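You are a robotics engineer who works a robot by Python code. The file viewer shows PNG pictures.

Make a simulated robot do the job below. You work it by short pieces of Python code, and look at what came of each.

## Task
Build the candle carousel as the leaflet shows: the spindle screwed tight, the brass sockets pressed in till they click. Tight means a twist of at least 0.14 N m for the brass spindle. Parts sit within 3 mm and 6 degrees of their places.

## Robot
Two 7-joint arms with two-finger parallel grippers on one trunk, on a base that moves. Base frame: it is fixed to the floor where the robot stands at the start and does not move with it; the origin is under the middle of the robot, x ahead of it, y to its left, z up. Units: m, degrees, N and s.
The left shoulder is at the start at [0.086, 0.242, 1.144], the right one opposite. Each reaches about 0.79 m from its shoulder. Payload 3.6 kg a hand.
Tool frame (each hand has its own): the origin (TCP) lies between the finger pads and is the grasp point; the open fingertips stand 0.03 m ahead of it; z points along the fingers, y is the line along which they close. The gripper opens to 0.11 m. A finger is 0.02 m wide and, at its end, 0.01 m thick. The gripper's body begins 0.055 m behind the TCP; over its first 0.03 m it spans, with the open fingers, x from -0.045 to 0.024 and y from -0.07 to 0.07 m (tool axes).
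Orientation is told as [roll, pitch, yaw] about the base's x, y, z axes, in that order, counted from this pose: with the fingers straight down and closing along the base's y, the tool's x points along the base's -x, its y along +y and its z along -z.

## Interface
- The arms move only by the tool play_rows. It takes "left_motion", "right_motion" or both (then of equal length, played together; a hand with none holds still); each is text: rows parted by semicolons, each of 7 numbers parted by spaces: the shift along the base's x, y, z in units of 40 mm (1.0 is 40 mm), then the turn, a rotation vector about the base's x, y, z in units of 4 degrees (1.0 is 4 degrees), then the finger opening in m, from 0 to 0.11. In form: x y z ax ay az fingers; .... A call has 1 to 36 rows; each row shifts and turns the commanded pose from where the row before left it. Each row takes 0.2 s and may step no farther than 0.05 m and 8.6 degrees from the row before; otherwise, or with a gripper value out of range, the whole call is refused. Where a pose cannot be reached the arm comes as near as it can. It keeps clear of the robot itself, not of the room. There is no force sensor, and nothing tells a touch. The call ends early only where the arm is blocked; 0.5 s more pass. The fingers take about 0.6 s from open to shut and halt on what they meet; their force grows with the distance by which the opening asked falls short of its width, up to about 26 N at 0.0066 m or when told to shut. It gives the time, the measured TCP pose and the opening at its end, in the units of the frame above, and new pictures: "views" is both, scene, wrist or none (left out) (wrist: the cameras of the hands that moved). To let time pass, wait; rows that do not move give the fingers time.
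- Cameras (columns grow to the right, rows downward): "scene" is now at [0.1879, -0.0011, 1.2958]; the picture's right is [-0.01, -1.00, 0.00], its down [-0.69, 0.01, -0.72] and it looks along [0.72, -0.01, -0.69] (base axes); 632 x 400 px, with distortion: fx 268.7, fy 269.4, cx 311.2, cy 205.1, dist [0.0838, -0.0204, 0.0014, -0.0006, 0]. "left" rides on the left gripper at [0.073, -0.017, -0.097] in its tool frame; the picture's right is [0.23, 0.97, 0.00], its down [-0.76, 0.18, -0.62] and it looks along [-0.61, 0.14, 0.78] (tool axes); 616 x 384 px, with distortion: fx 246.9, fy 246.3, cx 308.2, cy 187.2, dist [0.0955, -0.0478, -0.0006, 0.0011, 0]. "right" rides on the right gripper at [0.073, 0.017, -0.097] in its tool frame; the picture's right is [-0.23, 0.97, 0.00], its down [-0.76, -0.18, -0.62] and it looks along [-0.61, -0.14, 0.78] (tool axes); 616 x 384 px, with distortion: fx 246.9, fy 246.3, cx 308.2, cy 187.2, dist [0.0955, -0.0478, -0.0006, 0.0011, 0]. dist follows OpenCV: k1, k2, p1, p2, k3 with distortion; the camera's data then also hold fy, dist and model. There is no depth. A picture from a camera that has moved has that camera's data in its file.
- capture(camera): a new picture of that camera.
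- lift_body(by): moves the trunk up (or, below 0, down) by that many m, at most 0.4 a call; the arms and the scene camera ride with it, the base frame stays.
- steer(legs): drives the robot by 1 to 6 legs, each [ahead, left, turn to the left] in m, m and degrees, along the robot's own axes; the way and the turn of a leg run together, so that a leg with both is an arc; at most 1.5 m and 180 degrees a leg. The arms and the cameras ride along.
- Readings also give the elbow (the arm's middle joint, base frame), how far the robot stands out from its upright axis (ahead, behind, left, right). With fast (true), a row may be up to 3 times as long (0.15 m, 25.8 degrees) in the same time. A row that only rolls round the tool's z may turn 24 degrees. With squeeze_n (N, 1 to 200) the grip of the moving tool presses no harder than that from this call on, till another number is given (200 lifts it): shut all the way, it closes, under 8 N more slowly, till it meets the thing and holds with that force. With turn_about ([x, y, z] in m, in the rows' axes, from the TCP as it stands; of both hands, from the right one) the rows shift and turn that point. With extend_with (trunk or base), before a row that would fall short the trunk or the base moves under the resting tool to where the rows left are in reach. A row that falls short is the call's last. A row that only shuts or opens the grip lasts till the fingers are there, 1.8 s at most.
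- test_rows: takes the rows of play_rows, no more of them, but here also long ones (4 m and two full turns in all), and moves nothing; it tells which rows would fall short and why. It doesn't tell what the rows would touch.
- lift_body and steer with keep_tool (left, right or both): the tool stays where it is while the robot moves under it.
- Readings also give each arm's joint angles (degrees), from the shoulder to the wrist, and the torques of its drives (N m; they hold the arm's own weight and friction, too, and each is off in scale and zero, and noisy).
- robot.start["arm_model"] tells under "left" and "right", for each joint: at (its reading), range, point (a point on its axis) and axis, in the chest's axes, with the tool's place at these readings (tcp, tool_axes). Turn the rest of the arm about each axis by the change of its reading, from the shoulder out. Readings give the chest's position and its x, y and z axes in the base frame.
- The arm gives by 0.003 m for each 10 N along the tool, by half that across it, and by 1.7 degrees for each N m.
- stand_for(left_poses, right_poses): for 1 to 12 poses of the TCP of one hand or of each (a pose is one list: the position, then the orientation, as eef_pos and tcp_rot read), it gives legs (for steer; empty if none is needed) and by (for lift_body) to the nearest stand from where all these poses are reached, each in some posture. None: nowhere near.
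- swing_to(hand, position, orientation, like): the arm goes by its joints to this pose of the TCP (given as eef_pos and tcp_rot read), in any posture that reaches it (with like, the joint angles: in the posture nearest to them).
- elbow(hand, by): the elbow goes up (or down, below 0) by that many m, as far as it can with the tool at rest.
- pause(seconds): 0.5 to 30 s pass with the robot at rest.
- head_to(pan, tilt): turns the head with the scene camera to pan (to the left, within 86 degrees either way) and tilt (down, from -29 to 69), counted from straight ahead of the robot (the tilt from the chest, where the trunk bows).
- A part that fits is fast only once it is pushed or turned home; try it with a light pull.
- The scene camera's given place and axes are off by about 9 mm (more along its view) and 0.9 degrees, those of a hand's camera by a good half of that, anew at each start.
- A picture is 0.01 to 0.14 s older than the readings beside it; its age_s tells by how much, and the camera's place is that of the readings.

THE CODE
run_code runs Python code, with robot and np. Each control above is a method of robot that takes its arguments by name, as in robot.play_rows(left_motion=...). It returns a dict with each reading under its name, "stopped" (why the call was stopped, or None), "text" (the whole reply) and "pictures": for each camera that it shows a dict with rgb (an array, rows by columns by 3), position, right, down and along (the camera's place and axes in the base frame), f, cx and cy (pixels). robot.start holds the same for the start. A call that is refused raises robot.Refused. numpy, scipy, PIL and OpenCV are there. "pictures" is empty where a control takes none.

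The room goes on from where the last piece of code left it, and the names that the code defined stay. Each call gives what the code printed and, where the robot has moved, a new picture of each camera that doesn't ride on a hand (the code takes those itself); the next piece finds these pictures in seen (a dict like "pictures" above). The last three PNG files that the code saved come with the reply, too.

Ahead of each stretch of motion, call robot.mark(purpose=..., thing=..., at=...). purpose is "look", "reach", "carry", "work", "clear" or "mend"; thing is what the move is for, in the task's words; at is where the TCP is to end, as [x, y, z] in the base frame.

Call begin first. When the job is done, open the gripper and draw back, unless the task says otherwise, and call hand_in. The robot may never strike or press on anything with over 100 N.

Request:
begin()

```text
The code runs in /workdir/runs/start0.
t: 0.0
left_eef_pos: [0.3459, 0.2261, 1.1194]
left_tcp_rot: [-0.2, 0.0, 0.1]
left_width: 0.1099
left_joint angles: [134.7, 58.1, -91.7, 130.2, 163.9, -122.5, 116.7]
left_joint torques: [9.24, -3.37, 5.69, -2.69, 0.03, 0.01, 0.01]
left_elbow: [0.2448, 0.4908, 1.2496]
right_eef_pos: [0.4013, -0.0966, 1.1471]
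right_tcp_rot: [0.0, 0.0, 0.0]
right_width: 0.1098
right_joint angles: [137.2, 30.2, -95.8, 109.3, -92.8, 112.3, -138.6]
right_joint torques: [13.61, -0.07, 5.51, -2.63, -0.13, 0.02, -0.03]
right_elbow: [0.3172, -0.372, 1.3112]
trunk travel left (down, up): [-0.261, 0.502]
robot x, y, heading: [0.0012, -0.0048, -0.2]
stands out: [0.459, 0.27, 0.554, 0.434]
chest position: [0.0669, 0.0004, 1.147]
chest axes: [[0.9827, 0.0, -0.1853], [0.0, 1.0, -0.0001], [0.1853, 0.0001, 0.9827]]
head pan, tilt: [-0.8, 43.8]
at 0 s; pictures: scene
```

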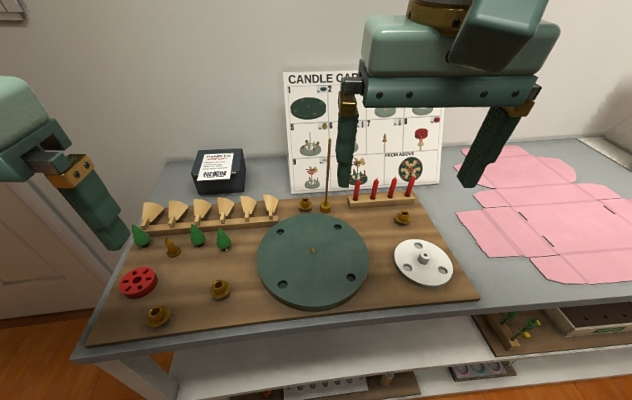

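```python
import numpy as np, cv2, json
from PIL import Image
print(robot.start.keys())
for k,v in robot.start.items():
    if k not in ('pictures','text'): print(k, v)
P={}
for c in ['scene','left','right']:
    r=robot.capture(camera=c)
    p=r['pictures'][c]; P[c]=p
    print(c,{k:v for k,v in p.items() if k!='rgb'})
    im=Image.fromarray(p['rgb']); im=im.resize((im.width*2,im.height*2),Image.LANCZOS); im.save(f'{c}.png')
```

```text
dict_keys(['stopped', 'text', 't', 'left_eef_pos', 'left_tcp_rot', 'left_width', 'left_joint angles', 'left_joint torques', 'left_elbow', 'right_eef_pos', 'right_tcp_rot', 'right_width', 'right_joint angles', 'right_joint torques', 'right_elbow', 'trunk travel left (down, up)', 'robot x, y, heading', 'stands out', 'chest position', 'chest axes', 'head pan, tilt', 'pictures', 'arm_model'])
stopped None
t 0.0
left_eef_pos [0.3459, 0.2261, 1.1194]
left_tcp_rot [-0.2, 0.0, 0.1]
left_width 0.1099
left_joint angles [134.7, 58.1, -91.7, 130.2, 163.9, -122.5, 116.7]
left_joint torques [9.24, -3.37, 5.69, -2.69, 0.03, 0.01, 0.01]
left_elbow [0.2448, 0.4908, 1.2496]
right_eef_pos [0.4013, -0.0966, 1.1471]
right_tcp_rot [0.0, 0.0, 0.0]
right_width 0.1098
right_joint angles [137.2, 30.2, -95.8, 109.3, -92.8, 112.3, -138.6]
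right_joint torques [13.61, -0.07, 5.51, -2.63, -0.13, 0.02, -0.03]
right_elbow [0.3172, -0.372, 1.3112]
trunk travel left (down, up) [-0.261, 0.502]
robot x, y, heading [0.0012, -0.0048, -0.2]
stands out [0.459, 0.27, 0.554, 0.434]
chest position [0.0669, 0.0004, 1.147]
chest axes [[0.9827, 0.0, -0.1853], [0.0, 1.0, -0.0001], [0.1853, 0.0001, 0.9827]]
head pan, tilt [-0.8, 43.8]
arm_model {'left': {'at': [134.74, 58.14, -91.71, 130.22, 163.86, -122.47, 116.71], 'range': [[-66.0, 170.0], [-23.0, 147.0], [-147.0, 147.0], [2.0, 144.0], [-164.0, 164.0], [-164.0, 164.0], [-172.0, 172.0]], 'point': [[0.0194, 0.1736, 0.0002], [0.0194, 0.2416, 0.0002], [0.0544, 0.3211, 0.035], [0.1545, 0.4912, 0.133], [0.1962, 0.4125, 0.1706], [0.2421, 0.2262, 0.2098], [0.2523, 0.2262, 0.1558]], 'axis': [[0.0, -1.0, -0.0001], [-0.7042, -0.0001, 0.71], [-0.3748, -0.8493, -0.3718], [0.6859, 0.0158, -0.7276], [-0.2343, 0.9513, -0.2002], [-0.8535, 0.3886, 0.3471], [-0.186, 0.0008, 0.9825]], 'slides': [False, False, False, False, False, False, False], 'tcp': [0.2774, 0.2261, 0.0231], 'tool_axes': [[-0.9825, -0.0013, -0.186], [-0.0011, 1.0, -0.001], [0.186, -0.0008, -0.9825]]}, 'right': {'at': [137.17, 30.17, -95.81, 109.29, -92.8, 112.29, -138.65], 'range': [[-66.0, 170.0], [-23.0, 147.0], [-147.0, 147.0], [2.0, 144.0], [-164.0, 164.0], [-164.0, 164.0], [-172.0, 172.0]], 'point': [[0.0194, -0.1738, 0.0002], [0.0194, -0.2418, 0.0002], [0.0743, -0.2888, 0.0595], [0.2147, -0.3735, 0.2067], [0.253, -0.289, 0.2337], [0.2915, -0.0975, 0.2478], [0.3017, -0.0975, 0.1937]], 'axis': [[0.0, -1.0, -0.0001], [0.7337, 0.0001, -0.6795], [0.5874, -0.5027, 0.6343], [-0.6954, 0.0875, 0.7133], [0.1967, 0.9778, 0.0719], [-0.4699, 0.65, -0.5972], [0.1848, 0.0001, -0.9828]], 'slides': [False, False, False, False, False,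 False, False], 'tcp': [0.3266, -0.0975, 0.0611], 'tool_axes': [[-0.9828, -0.0002, -0.1848], [-0.0002, 1.0, 0.0001], [0.1848, 0.0001, -0.9828]]}}
scene {'position': array([ 1.8790e-01, -1.1000e-03,  1.2958e+00]), 'right': array([-1.320e-02, -9.999e-01,  1.000e-04]), 'down': array([-0.6927,  0.0091, -0.7212]), 'along': array([ 0.7211, -0.0096, -0.6928]), 'f': 268.7, 'cx': 311.2, 'cy': 205.1, 'fy': 269.4, 'dist': array([ 0.0838, -0.0204,  0.0014, -0.0006,  0.    ]), 'model': 'radial', 'age_s': 0.033}
left {'position': array([0.2717, 0.2093, 1.2152]), 'right': array([-2.296e-01,  9.733e-01,  2.000e-04]), 'down': array([0.7614, 0.1795, 0.6229]), 'along': array([ 0.6062,  0.1431, -0.7823]), 'f': 246.9, 'cx': 308.2, 'cy': 187.2, 'fy': 246.3, 'dist': array([ 0.0955, -0.0478, -0.0006,  0.0011,  0.    ]), 'model': 'radial', 'age_s': 0.027}
right {'position': array([ 0.3267, -0.0817,  1.2434]), 'right': array([0.2273, 0.9739, 0.0012]), 'down': array([ 0.7624, -0.1786,  0.622 ]), 'along': array([ 0.6059, -0.1405, -0.783 ]), 'f': 246.9, 'cx': 308.2, 'cy': 187.2, 'fy': 246.3, 'dist': array([ 0.0955, -0.0478, -0.0006,  0.0011,  0.    ]), 'model': 'radial', 'age_s': 0.031}
at 0 s; pictures: scene.png, left.png, right.png
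```

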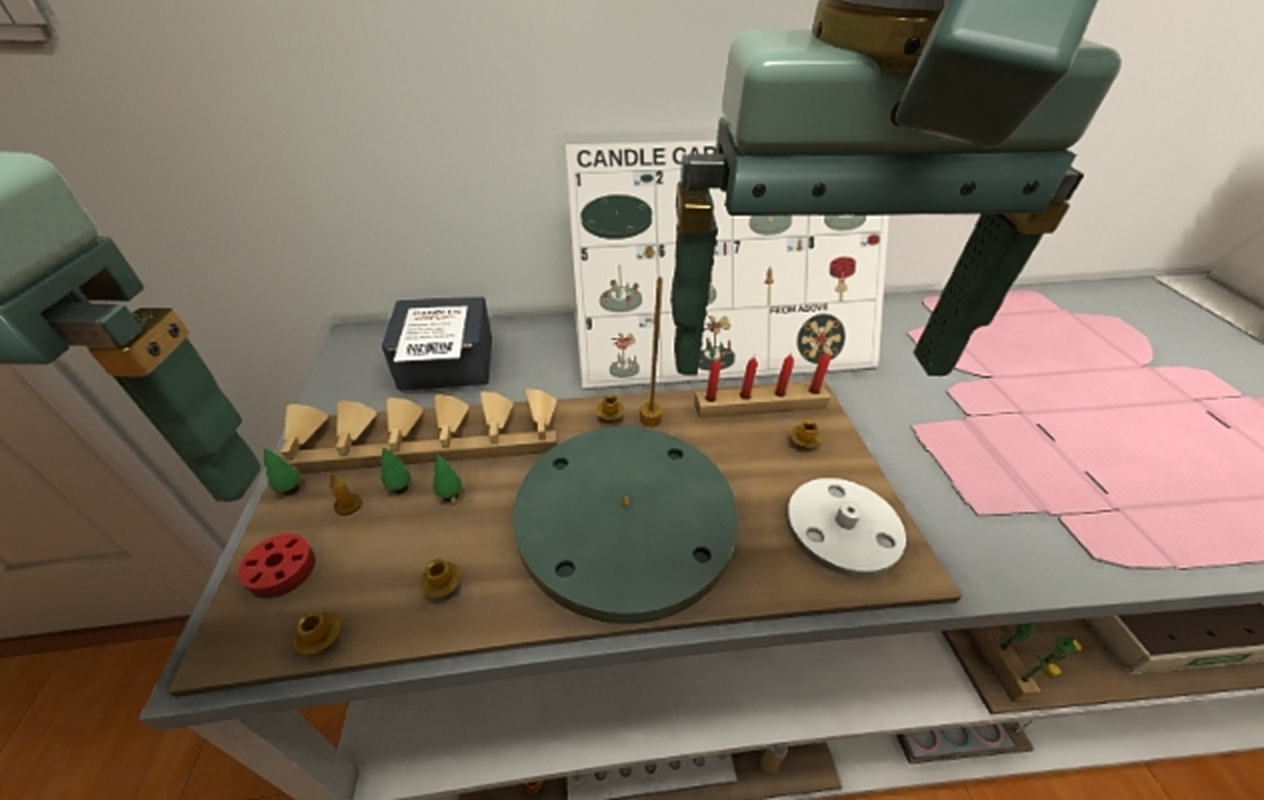

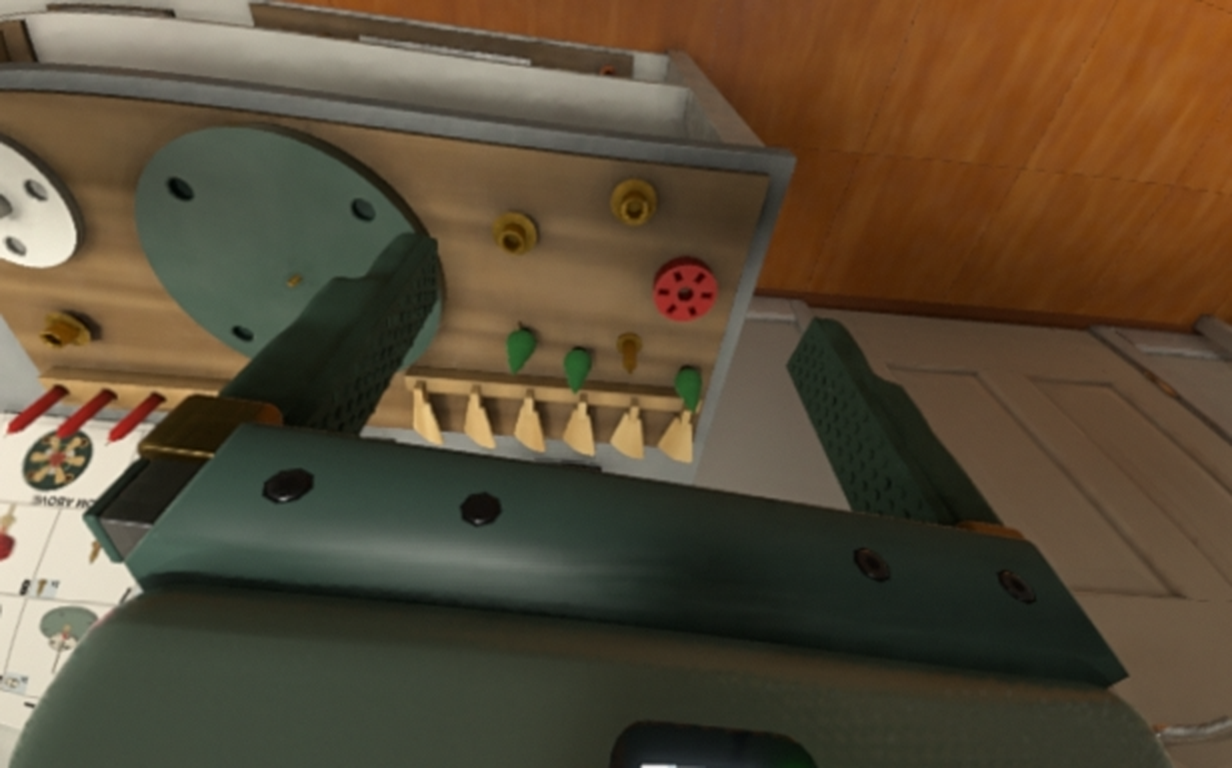

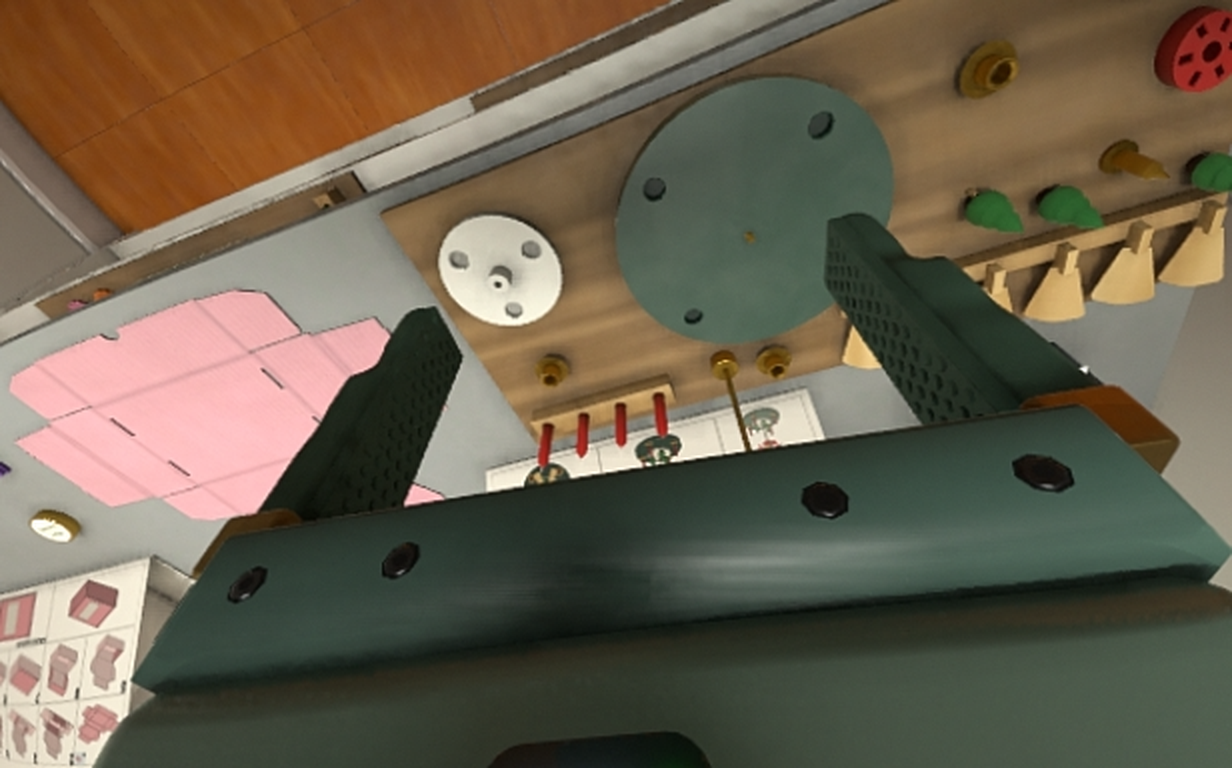

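```python
def crop(p,x0,y0,x1,y1,s,name,rot=False):
    rgb=p['rgb'] if isinstance(p,dict) else p
    im=Image.fromarray(rgb[y0:y1,x0:x1]); im=im.resize((im.width*s,im.height*s),Image.BICUBIC)
    if rot: im=im.rotate(180)
    im.save(name)
def avg(c,n=8):
    ps=[robot.capture(camera=c)['pictures'][c] for i in range(n)]
    p=dict(ps[-1]); p['rgb']=np.mean([q['rgb'].astype(float) for q in ps],0).round().astype(np.uint8); return p
S0=avg('scene',8)
crop(S0,275,60,455,205,8,'a.png')
crop(S0,100,180,300,350,7,'b.png')
crop(S0,280,130,480,320,7,'c.png')
print(robot.capture(camera='scene')['t'] if 't' in robot.capture(camera='scene') else None)
```

```text
None
at 0 s; pictures: a.png, b.png, c.png
```

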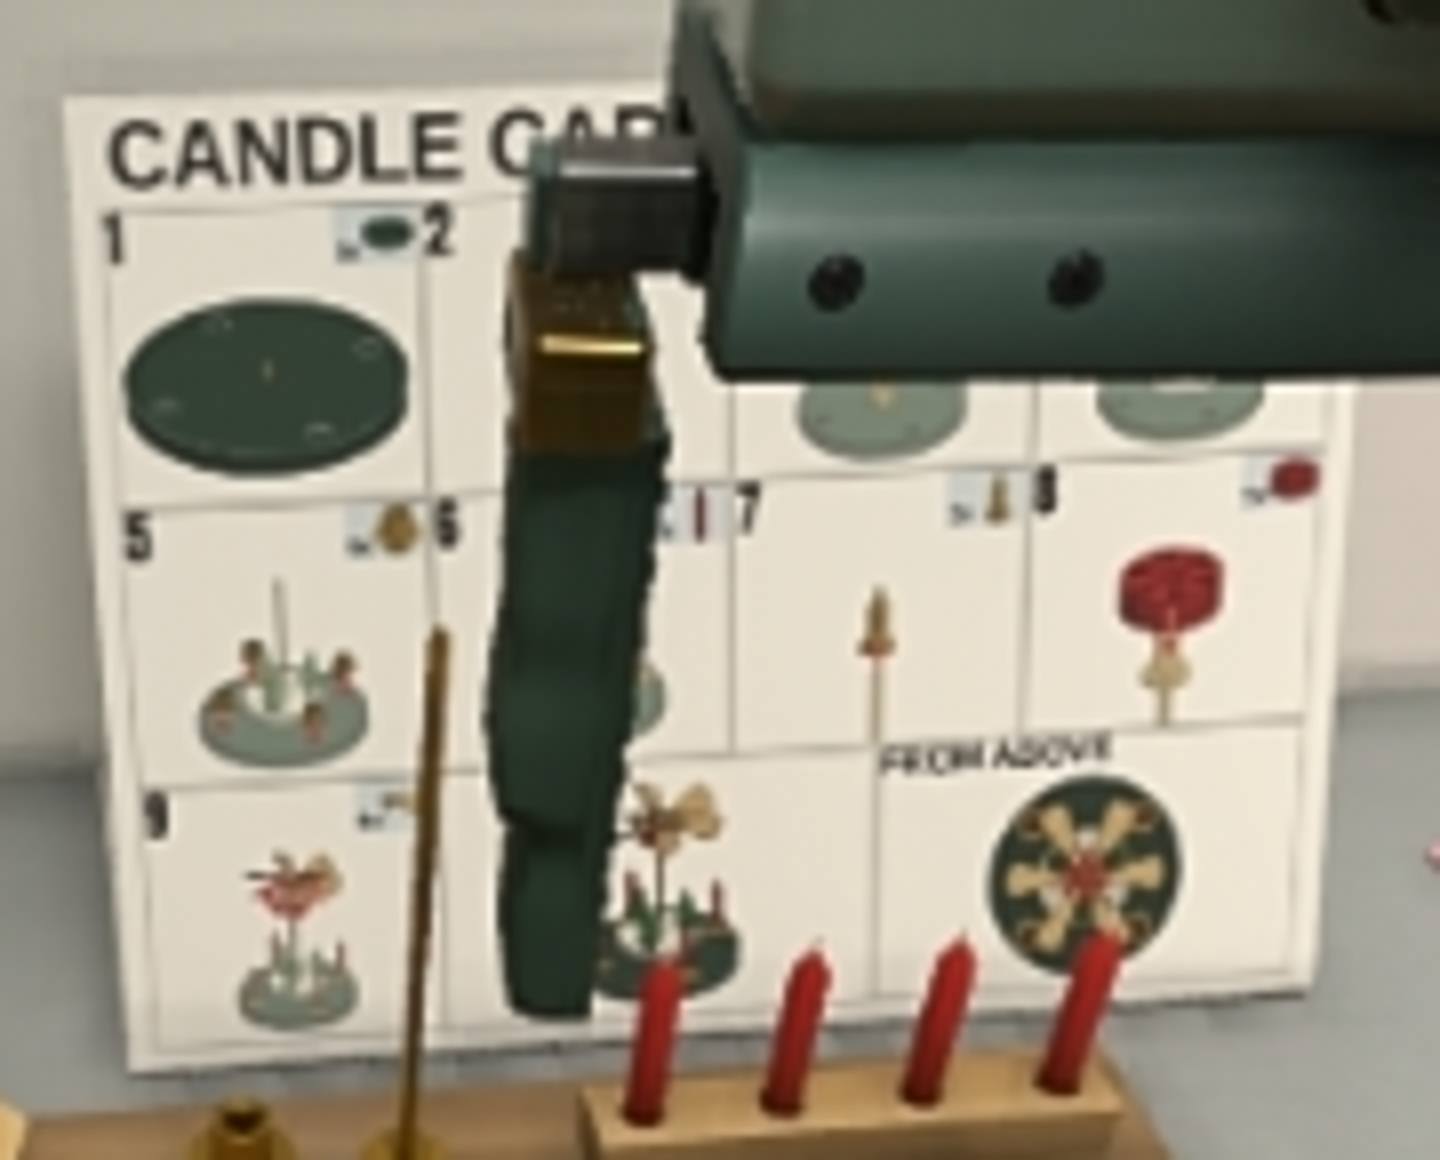

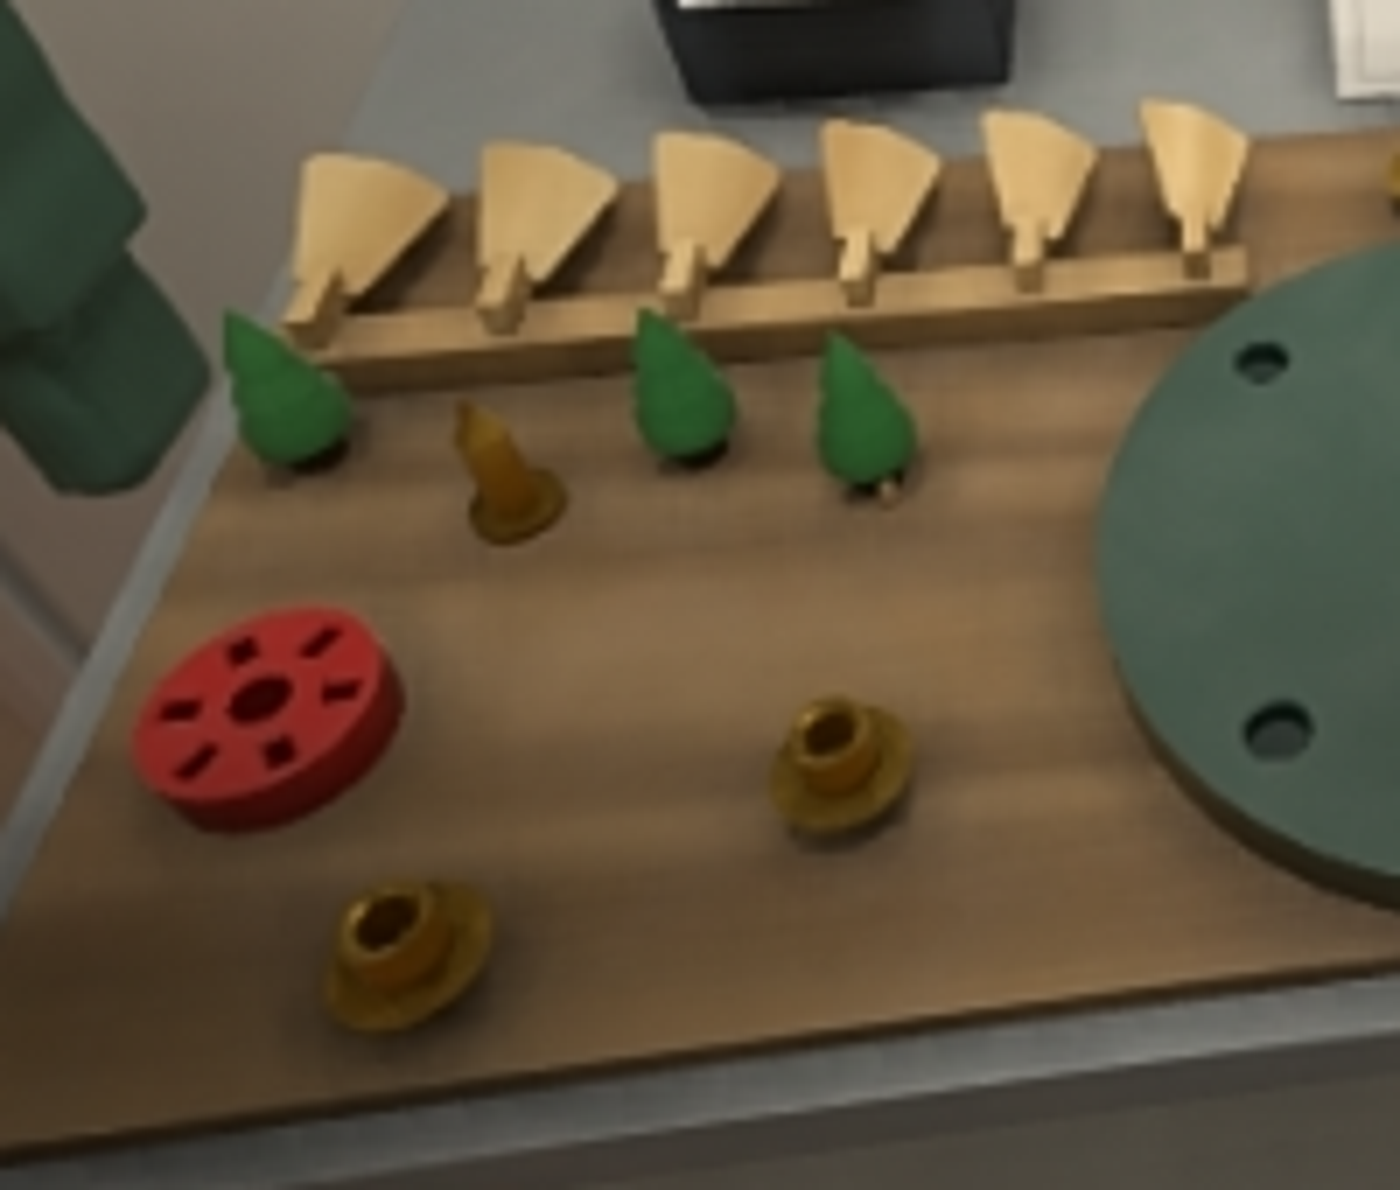

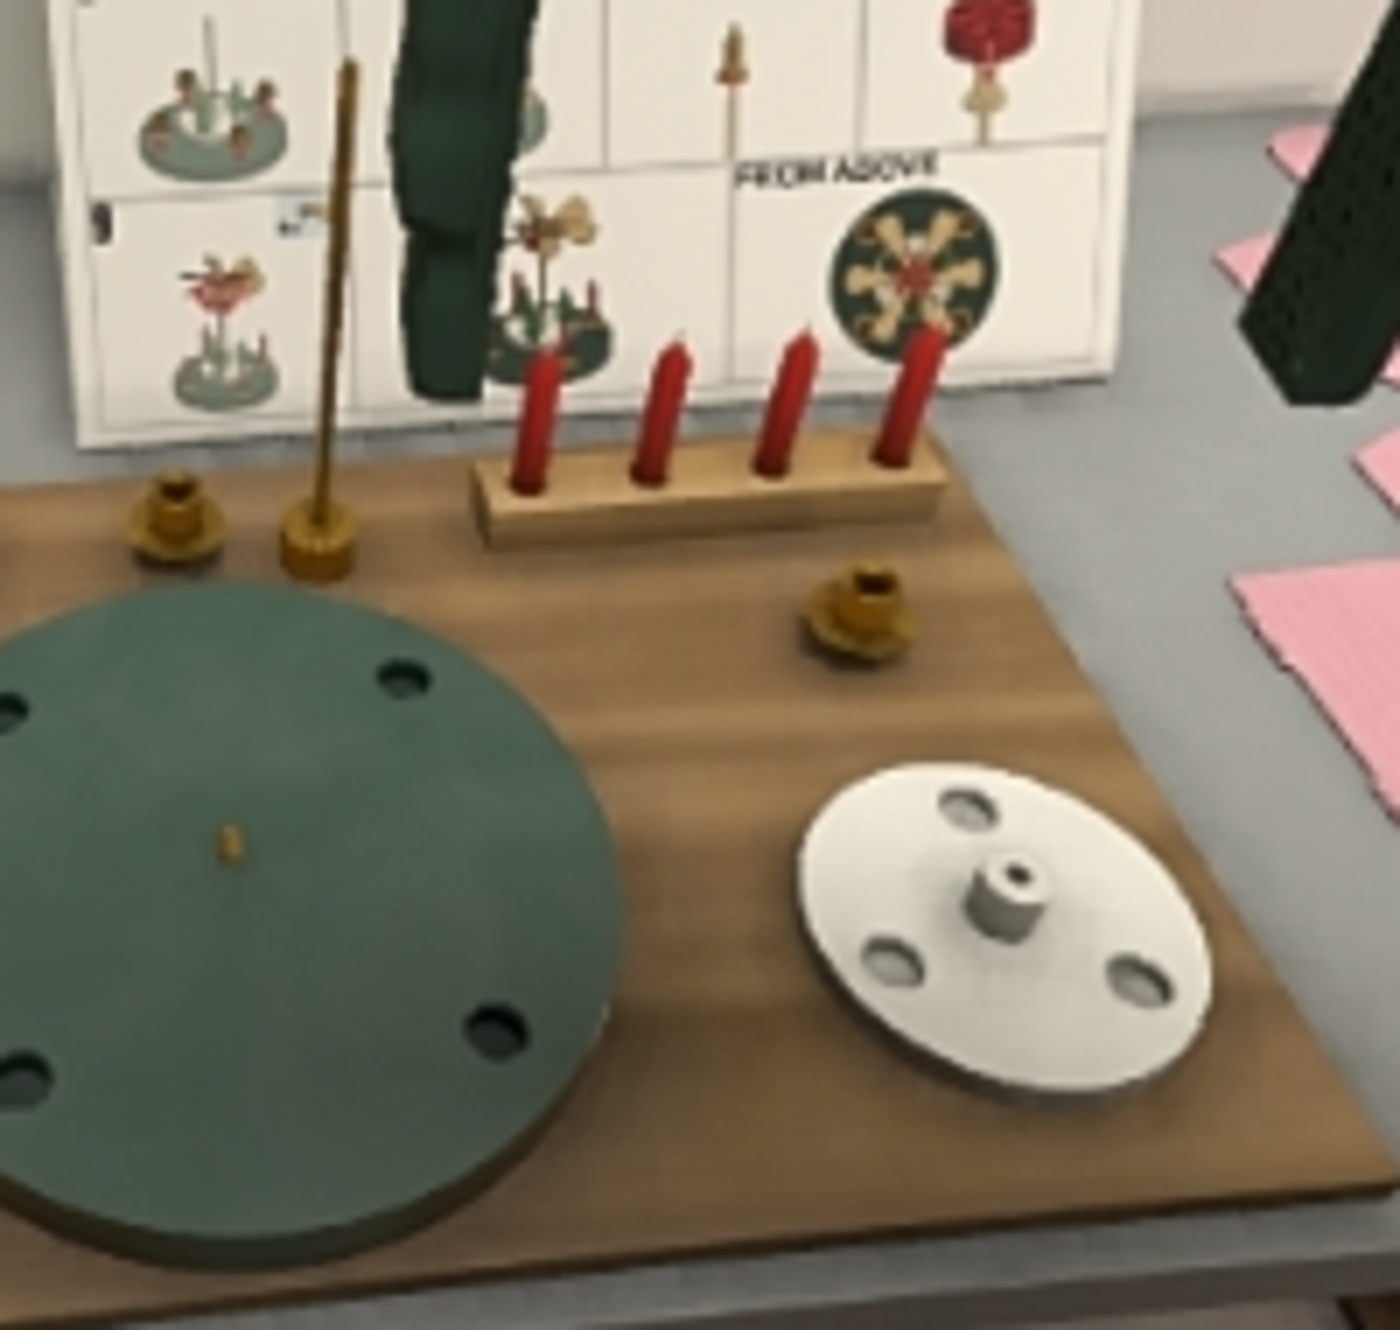

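```python
from scipy.spatial.transform import Rotation as Rot
from scipy.optimize import least_squares
R0=np.diag([-1.,1,-1])
def rpy2R(r): return Rot.from_euler('xyz',r,degrees=True).as_matrix()@R0
def R2rpy(R): return Rot.from_matrix(R@R0.T).as_euler('xyz',degrees=True)
def Kof(p): return np.array([[p['f'],0,p['cx']],[0,p['fy'],p['cy']],[0,0,1.]])
def camR(p):
    M=np.array([p['right'],p['down'],p['along']]).T
    u,s,vt=np.linalg.svd(M); return u@vt
def ray(p,uv):
    n=cv2.undistortPoints(np.array([[uv]],float),Kof(p),np.array(p['dist'],float))[0,0]
    d=camR(p)@np.array([n[0],n[1],1.]); return np.array(p['position'],float),d/np.linalg.norm(d)
def proj(p,X):
    X=np.atleast_2d(np.array(X,float)); Xc=(X-p['position'])@camR(p)
    uv,_=cv2.projectPoints(Xc,np.zeros(3),np.zeros(3),Kof(p),np.array(p['dist'],float)); return uv[:,0]
def onz(p,uv,z):
    o,d=ray(p,uv); return o+d*(z-o[2])/d[2]
def tri(obs):
    A=np.zeros((3,3));b=np.zeros(3);rs=[ray(p,uv) for p,uv in obs]
    for o,d in rs:
        M=np.eye(3)-np.outer(d,d);A+=M;b+=M@o
    X=np.linalg.solve(A,b); return X,[round(float(np.linalg.norm(np.cross(X-o,d))*1000),1) for o,d in rs]
np.set_printoptions(precision=4,suppress=True,linewidth=160)
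L0=avg('left',8);Rr0=avg('right',8)
def gcrop(p,x0,y0,x1,y1,s,name,step=10,marks=None,gamma=1.0):
    rgb=p['rgb'] if isinstance(p,dict) else p
    x0=max(0,int(x0));y0=max(0,int(y0));x1=min(rgb.shape[1],int(x1));y1=min(rgb.shape[0],int(y1))
    a=rgb[y0:y1,x0:x1]
    if gamma!=1: a=(255*(a/255.)**gamma).astype(np.uint8)
    a=cv2.resize(a,None,fx=s,fy=s,interpolation=cv2.INTER_CUBIC).copy()
    for x in range((x0//step+1)*step,x1,step):
        X=int((x-x0+.5)*s); cv2.line(a,(X,0),(X,8),(255,255,0),1); cv2.putText(a,str(x),(X-12,20),0,0.4,(255,255,0),1)
    for y in range((y0//step+1)*step,y1,step):
        Y=int((y-y0+.5)*s); cv2.line(a,(0,Y),(8,Y),(255,255,0),1); cv2.putText(a,str(y),(10,Y+4),0,0.4,(255,255,0),1)
    if marks is not None:
        for m in marks:
            X=int((m[0]-x0+.5)*s);Y=int((m[1]-y0+.5)*s)
            cv2.circle(a,(X,Y),1,(0,255,255),-1)
    Image.fromarray(a).save(name)
gcrop(L0,0,40,380,250,4,'a.png',20)
gcrop(Rr0,200,0,616,250,4,'b.png',20)
obs={'stud':[(S0,(312.3,250.5)),(L0,(147,140)),(Rr0,(374.3,118))],
'hFL':[(S0,(280,231.3)),],
'hNL':[(S0,(282.3,284.2)),(L0,(181.3,104.3)),(Rr0,(410,62))],
'hNR':[(S0,(350.6,277)),(L0,(89.8,94)),(Rr0,(326.5,94))],
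'hFR':[(S0,(337.3,226.5)),(L0,(120.5,166)),(Rr0,(346.3,157.7))],
'hub':[(S0,(137,279.5)),(L0,(342.3,146.3)),(Rr0,(606.5,24))],
'disc':[(S0,(425,254.5)),(Rr0,(248.5,141.7))],
}
for k,o in obs.items():
    if len(o)>1: print(k,tri(o))
```

```text
stud (array([ 0.5289, -0.0081,  0.8319]), [2.9, 3.3, 5.9])
hNL (array([0.4549, 0.0496, 0.8271]), [3.1, 2.6, 5.6])
hNR (array([ 0.472 , -0.0819,  0.8237]), [2.0, 3.9, 5.4])
hFR (array([ 0.6017, -0.0662,  0.8247]), [3.1, 3.1, 5.4])
hub (array([0.4633, 0.3138, 0.8369]), [7.0, 1.1, 7.8])
disc (array([ 0.5061, -0.2302,  0.8526]), [0.3, 0.3])
at 0 s; pictures: a.png, b.png
```

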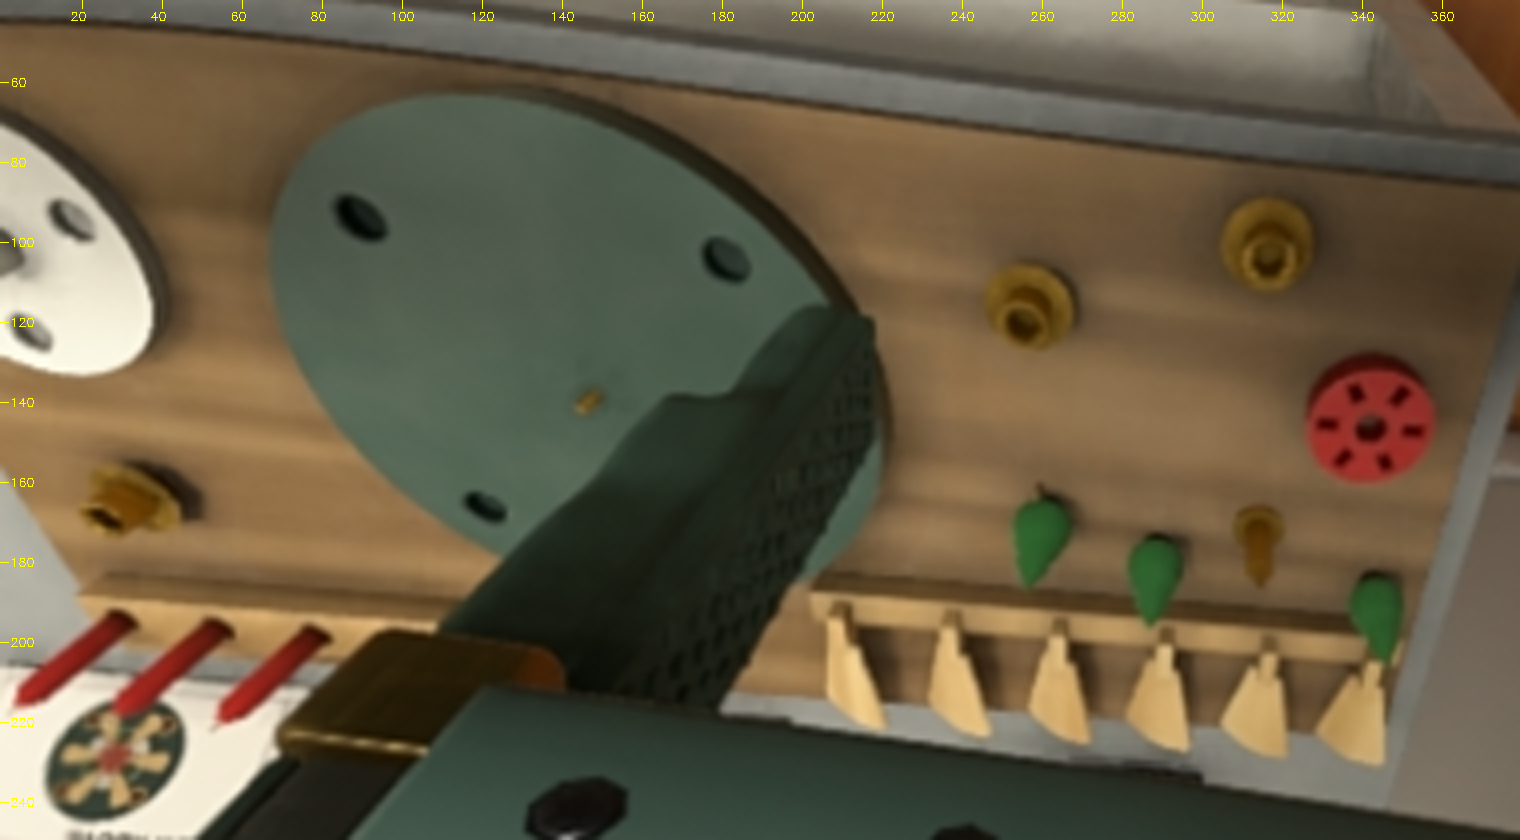

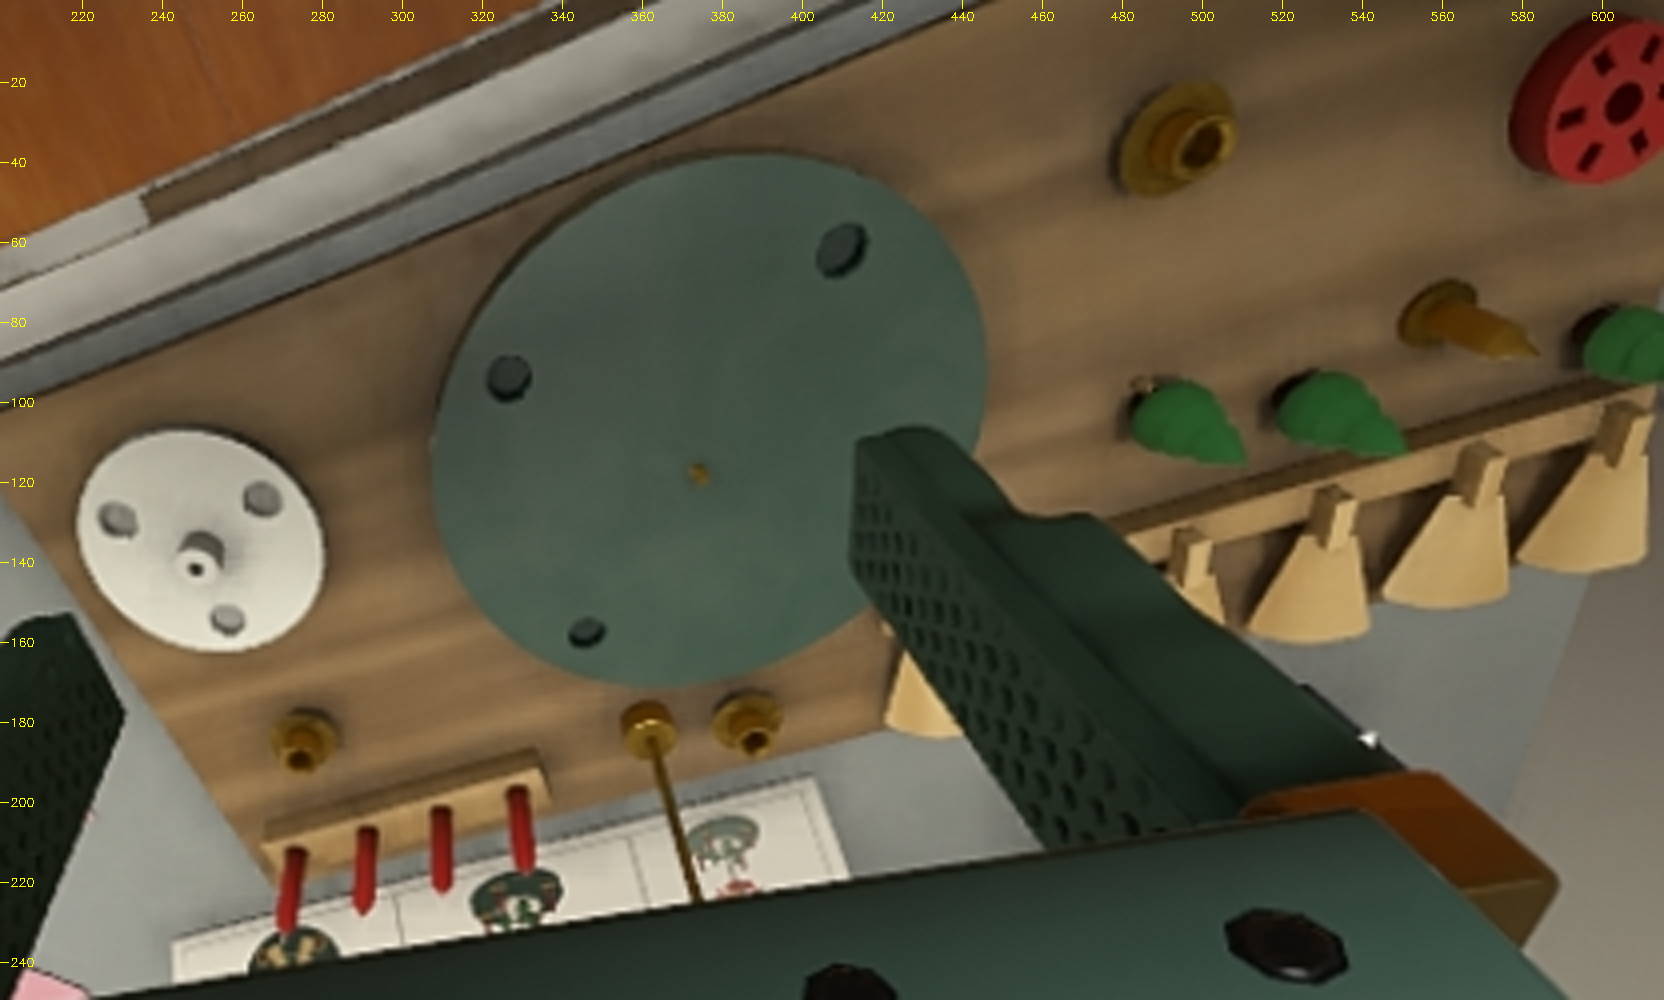

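```python
obs2={
'sockA(near left)':[(S0,(155,311.5)),(L0,(316.5,104))],
'sockB':[(S0,(218,284.5)),(L0,(255.3,120.5)),(Rr0,(500.5,35.7))],
'sockC(far)':[(S0,(305,199.7)),(Rr0,(388,184.3))],
'sockD(right)':[(S0,(404.6,212.7)),(L0,(25.3,169.5)),(Rr0,(274,189))],
'spindle collar top':[(S0,(325.3,204)),(Rr0,(362,183.3))],
'tree1tip':[(S0,(132.3,224)),(L0,(345.5,205))],
'tree2tip':[(S0,(191.6,223.7)),(L0,(287.3,196)),(Rr0,(551,112.5))],
'tree3tip':[(S0,(218.6,227)),(L0,(257,186.5)),(Rr0,(511,115))],
'captip':[(S0,(165.8,237)),(L0,(315,186)),(Rr0,(584,88.3))],
'candle1tip':[(S0,(358,179)),(L0,(53.7,220)),(Rr0,(331.3,218))],
'candle1base':[(S0,(355.3,199)),(L0,(78.5,198.5)),(Rr0,(328.7,197.5))],
'candle3base':[(S0,(390,196.3)),(L0,(29.5,195)),(Rr0,(291,208))],
'leafBL':[(S0,(291,193.8)),(Rr0,(403,193.3))],
'leafBR':[(S0,(438.5,184)),(Rr0,(242.5,234.5))],
'boardNR':[(S0,(479.3,298)),(Rr0,(190.5,106.5))],
'boardNL':[(S0,(85.5,345.5)),(L0,(384.5,88))],
}
for k,o in obs2.items():
    print(k,tri(o))
o,d=ray(S0,(329.5,138.3)); print('spindle top',o+d*(0.675-o[0])/d[0])
for x in (0.74,0.78,0.82):
    o,d=ray(S0,(282.7,71.7)); print(o+d*(x-o[0])/d[0])
```

```text
sockA(near left) (array([0.3975, 0.2508, 0.8568]), [1.3, 1.3])
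sockB (array([0.4477, 0.1643, 0.841 ]), [4.9, 2.0, 6.8])
sockC(far) (array([0.655 , 0.005 , 0.8608]), [3.8, 3.8])
sockD(right) (array([ 0.6435, -0.2306,  0.8282]), [2.4, 5.2, 6.1])
spindle collar top (array([ 0.6438, -0.0431,  0.8571]), [3.9, 3.9])
tree1tip (array([0.5522, 0.3422, 0.8929]), [5.1, 5.1])
tree2tip (array([0.5623, 0.2376, 0.8773]), [6.9, 1.6, 7.0])
tree3tip (array([0.5534, 0.1822, 0.8763]), [6.7, 1.8, 6.9])
captip (array([0.5397, 0.2838, 0.8642]), [6.9, 1.7, 6.2])
candle1tip (array([ 0.6476, -0.1115,  0.9308]), [2.5, 0.5, 2.2])
candle1base (array([ 0.6485, -0.1122,  0.8743]), [3.2, 3.2, 2.6])
candle3base (array([ 0.6602, -0.1939,  0.8725]), [3.2, 3.9, 1.7])
leafBL (array([0.7194, 0.0433, 0.8234]), [3.3, 3.3])
leafBR (array([ 0.788 , -0.3714,  0.799 ]), [1.4, 1.4])
boardNR (array([ 0.44  , -0.3195,  0.8092]), [0.5, 0.5])
boardNL (array([0.3593, 0.3441, 0.8368]), [0.4, 0.4])
spindle top [ 0.675  -0.0446  1.0145]
[0.74   0.0458 1.1177]
[0.78   0.0492 1.1048]
[0.82   0.0526 1.0919]
at 0 s; pictures: none, as the robot has not moved
```

```python
from scipy.spatial.transform import Slerp
ST=robot.start
CMD={h:dict(p=np.array(ST[h+'_eef_pos']),R=rpy2R(ST[h+'_tcp_rot']),w=0.11) for h in ('left','right')}
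LAST=ST
def plan(h,wps,start=None):
    # wps: list of dict(p,R,w,n,v); returns list of poses
    c=start or CMD[h]; p,R,w=c['p'].copy(),c['R'].copy(),c['w']; out=[]
    for q in wps:
        p1=np.array(q.get('p',p),float); R1=q.get('R',R); w1=q.get('w',w)
        if 'dp' in q: p1=p+np.array(q['dp'],float)
        if np.shape(R1)==(3,): R1=rpy2R(R1)
        rv=Rot.from_matrix(R1@R.T).as_rotvec()
        if 'rv' in q: rv=np.radians(np.array(q['rv'],float)); R1=Rot.from_rotvec(rv).as_matrix()@R
        n=q.get('n') or max(1,int(np.ceil(max(np.linalg.norm(p1-p)/q.get('v',0.035),np.degrees(np.linalg.norm(rv))/q.get('va',7.5)))))
        for i in range(1,n+1):
            s=i/n
            out.append(dict(p=p+(p1-p)*s,R=Rot.from_rotvec(rv*s).as_matrix()@R,w=w1 if q.get('wj',False) else w+(w1-w)*s))
        p,R,w=p1,R1,w1
    return out
def torows(h,poses,start=None):
    c=start or CMD[h]; p,R=c['p'],c['R']; rows=[]
    for q in poses:
        d=(q['p']-p)/0.04; rv=np.degrees(Rot.from_matrix(q['R']@R.T).as_rotvec())/4
        rows.append(' '.join('%.5f'%x for x in list(d)+list(rv))+' %.4f'%q['w']); p,R=q['p'],q['R']
    return '; '.join(rows)
def smooth(h,poses,k=1):
    # round the corners of a pose list, keeping its end
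    for _ in range(k):
        ps=[CMD[h]['p']]+[q['p'] for q in poses]
        for i in range(len(poses)-1): poses[i]['p']=0.25*ps[i]+0.5*ps[i+1]+0.25*ps[i+2]
    return poses
def test(h,wps,start=None):
    poses=plan(h,wps); r=robot.test_rows(**{h+'_motion':torows(h,poses[:36])}); print(len(poses),'rows:',r['text'])
def show(r,hs=('left','right')):
    print('t',r['t'],'stopped',r['stopped'])
    for h in hs:
        e=(np.array(r[h+'_eef_pos'])-CMD[h]['p'])*1000; er=np.degrees(Rot.from_matrix(rpy2R(r[h+'_tcp_rot'])@CMD[h]['R'].T).as_rotvec())
        print(' ',h,r[h+'_eef_pos'],r[h+'_tcp_rot'],'w',r[h+'_width'],'err mm',e.round(1),'deg',er.round(2),'\n     q',r[h+'_joint angles'],'tau',r[h+'_joint torques'])
def go(left=None,right=None,sm=0,quiet=False,**kw):
    global LAST
    PL={}
    for h,w in (('left',left),('right',right)):
        if w is not None:
            PL[h]=plan(h,w)
            if sm: smooth(h,PL[h],sm)
    n=max(len(v) for v in PL.values())
    for h in PL: PL[h]+= [PL[h][-1]]*(n-len(PL[h]))
    for i in range(0,n,36):
        args={h+'_motion':torows(h,PL[h][i:i+36]) for h in PL}
        r=robot.play_rows(**args,**kw); LAST=r
        if r['stopped']:
            print('STOPPED',r['text'])
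            for h in PL: CMD[h]=dict(p=np.array(r[h+'_eef_pos']),R=rpy2R(r[h+'_tcp_rot']),w=PL[h][min(n-1,i+35)]['w'])
            break
        for h in PL: q=PL[h][min(n-1,i+35)]; CMD[h]=dict(p=q['p'].copy(),R=q['R'].copy(),w=q['w'])
    if not quiet: show(r,list(PL))
    return r
VIEWS={}
def snap(name,c,n=4):
    p=avg(c,n); p['cam']=c
    if c!='scene':
        p['tp']=np.array(LAST[c+'_eef_pos']); p['tR']=rpy2R(LAST[c+'_tcp_rot'])
    p['chest']=np.array(LAST['chest position']); p['chestR']=np.array(LAST['chest axes']).T
    VIEWS[name]=p; return p
for nm,p,c in (('S0',S0,'scene'),('L0',L0,'left'),('R0',Rr0,'right')):
    p['cam']=c; VIEWS[nm]=p
    if c!='scene': p['tp']=np.array(ST[c+'_eef_pos']); p['tR']=rpy2R(ST[c+'_tcp_rot'])
test('right',[dict(p=[0.66,-0.20,1.06],R=[0,-58,0])])
test('right',[dict(p=[0.66,-0.20,1.06],R=[0,-58,10])])
print(robot.capture(camera='right').keys())
```

```text
9 rows: every row is in reach
9 rows: every row is in reach
dict_keys(['stopped', 'text', 'taken', 'pictures'])
at 0 s; pictures: scene
```

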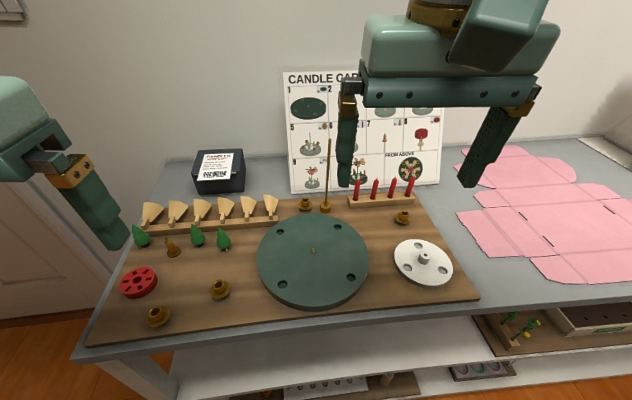

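```python
HE={}
for h,nm in (('left','L0'),('right','R0')):
    p=VIEWS[nm]; HE[h]=dict(t=p['tR'].T@(p['position']-p['tp']),R=p['tR'].T@camR(p)); print(h,HE[h])
def virt(h,pos,R):
    if np.shape(R)==(3,): R=rpy2R(R)
    p=dict(VIEWS['L0' if h=='left' else 'R0']); p['position']=np.array(pos)+R@HE[h]['t']; M=R@HE[h]['R']
    p['right'],p['down'],p['along']=M[:,0],M[:,1],M[:,2]; return p
leaf=np.array([[0.745,0.045,0.81],[0.785,-0.37,0.81],[0.85,-0.365,1.09],[0.81,0.05,1.09]])
print(proj(S0,leaf))
for pos,r in (([0.63,-0.17,1.05],[0,-62,8]),([0.63,-0.17,1.08],[0,-55,8]),([0.62,-0.17,1.03],[0,-68,8]),([0.62,-0.17,1.05],[-10,-62,20])):
    v=virt('right',pos,r); print(pos,r,v['position'],proj(v,leaf).round().tolist())
```

```text
left {'t': array([ 0.0742, -0.017 , -0.0957]), 'R': array([[ 0.2279, -0.7617, -0.6065],
       [ 0.9737,  0.176 ,  0.1448],
       [-0.0036, -0.6235,  0.7818]])}
right {'t': array([ 0.0746,  0.0149, -0.0963]), 'R': array([[-0.2273, -0.7624, -0.6059],
       [ 0.9738, -0.1786, -0.1405],
       [-0.0011, -0.622 ,  0.783 ]])}
[[291.7028 192.2632]
 [439.1667 181.4962]
 [470.1801  64.5006]
 [283.6955  74.2886]]
[0.63, -0.17, 1.05] [0, -62, 8] [ 0.509  -0.172   1.0293] [[486.0, -136.0], [50.0, -40.0], [172.0, 217.0], [493.0, 157.0]]
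[0.63, -0.17, 1.08] [0, -55, 8] [ 0.5074 -0.1722  1.0741] [[479.0, -138.0], [74.0, -37.0], [169.0, 213.0], [494.0, 153.0]]
[0.62, -0.17, 1.03] [0, -68, 8] [ 0.5018 -0.1716  0.9969] [[484.0, -128.0], [38.0, -39.0], [178.0, 213.0], [484.0, 154.0]]
[0.62, -0.17, 1.05] [-10, -62, 20] [ 0.4998 -0.1803  1.0274] [[500.0, -125.0], [54.0, -64.0], [156.0, 206.0], [468.0, 168.0]]
at 0 s; pictures: none, as the robot has not moved
```

```python
leaf=np.array([[0.745,0.045,0.81],[0.785,-0.37,0.81],[0.82,-0.365,1.06],[0.78,0.05,1.06]])
print(proj(S0,leaf))
for pos,r in (([0.63,-0.17,1.03],[0,-45,8]),([0.62,-0.17,1.0],[0,-50,8]),([0.62,-0.17,1.03],[10,-45,0]),([0.62,-0.17,1.02],[-10,-47,15]),([0.62,-0.18,1.02],[10,-47,-5]),([0.62,-0.18,1.02],[20,-47,-15])):
    v=virt('right',pos,r); print(pos,r,v['position'],proj(v,leaf).round().tolist())
```

```text
[[291.7028 192.2632]
 [439.1667 181.4962]
 [470.0307  83.7846]
 [283.9708  94.2884]]
[0.63, -0.17, 1.03] [0, -45, 8] [ 0.5083 -0.1721  1.0453] [[486.0, -44.0], [116.0, 48.0], [159.0, 257.0], [528.0, 198.0]]
[0.62, -0.17, 1.0] [0, -50, 8] [ 0.4974 -0.1722  1.0048] [[493.0, -36.0], [111.0, 60.0], [168.0, 267.0], [521.0, 211.0]]
[0.62, -0.17, 1.03] [10, -45, 0] [ 0.4984 -0.172   1.0461] [[451.0, -52.0], [109.0, 80.0], [174.0, 274.0], [521.0, 174.0]]
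[0.62, -0.17, 1.02] [-10, -47, 15] [ 0.4976 -0.1703  1.0284] [[517.0, -26.0], [135.0, 28.0], [162.0, 236.0], [521.0, 223.0]]
[0.62, -0.18, 1.02] [10, -47, -5] [ 0.4982 -0.1714  1.0319] [[486.0, -78.0], [135.0, 81.0], [203.0, 267.0], [562.0, 169.0]]
[0.62, -0.18, 1.02] [20, -47, -15] [ 0.4984 -0.167   1.0306] [[460.0, -109.0], [130.0, 101.0], [220.0, 274.0], [570.0, 134.0]]
at 0 s; pictures: none, as the robot has not moved
```

```python
robot.mark(purpose='look',thing='leaflet',at=[0.60,-0.21,1.04])
r=go(right=[dict(p=[0.60,-0.21,1.04],R=[0,-46,6])])
p=snap('R1','right',8); snap('S1','scene',8)
crop(p,60,0,616,300,3,'a.png',rot=True)
crop(VIEWS['S1'],275,60,455,205,8,'b.png')
```

```text
t 2.1 stopped None
  right [0.5983, -0.2095, 1.0383] [-0.1, -45.7, 6.1] w 0.1098 err mm [-1.7  0.5 -1.7] deg [-0.1   0.29  0.03] 
     q [119.8, 49.7, -108.4, 113.7, -142.4, 70.5, -129.3] tau [14.45, -2.07, 6.66, -0.82, -0.54, -0.46, 0.0]
at 2 s; pictures: scene, a.png, b.png
```

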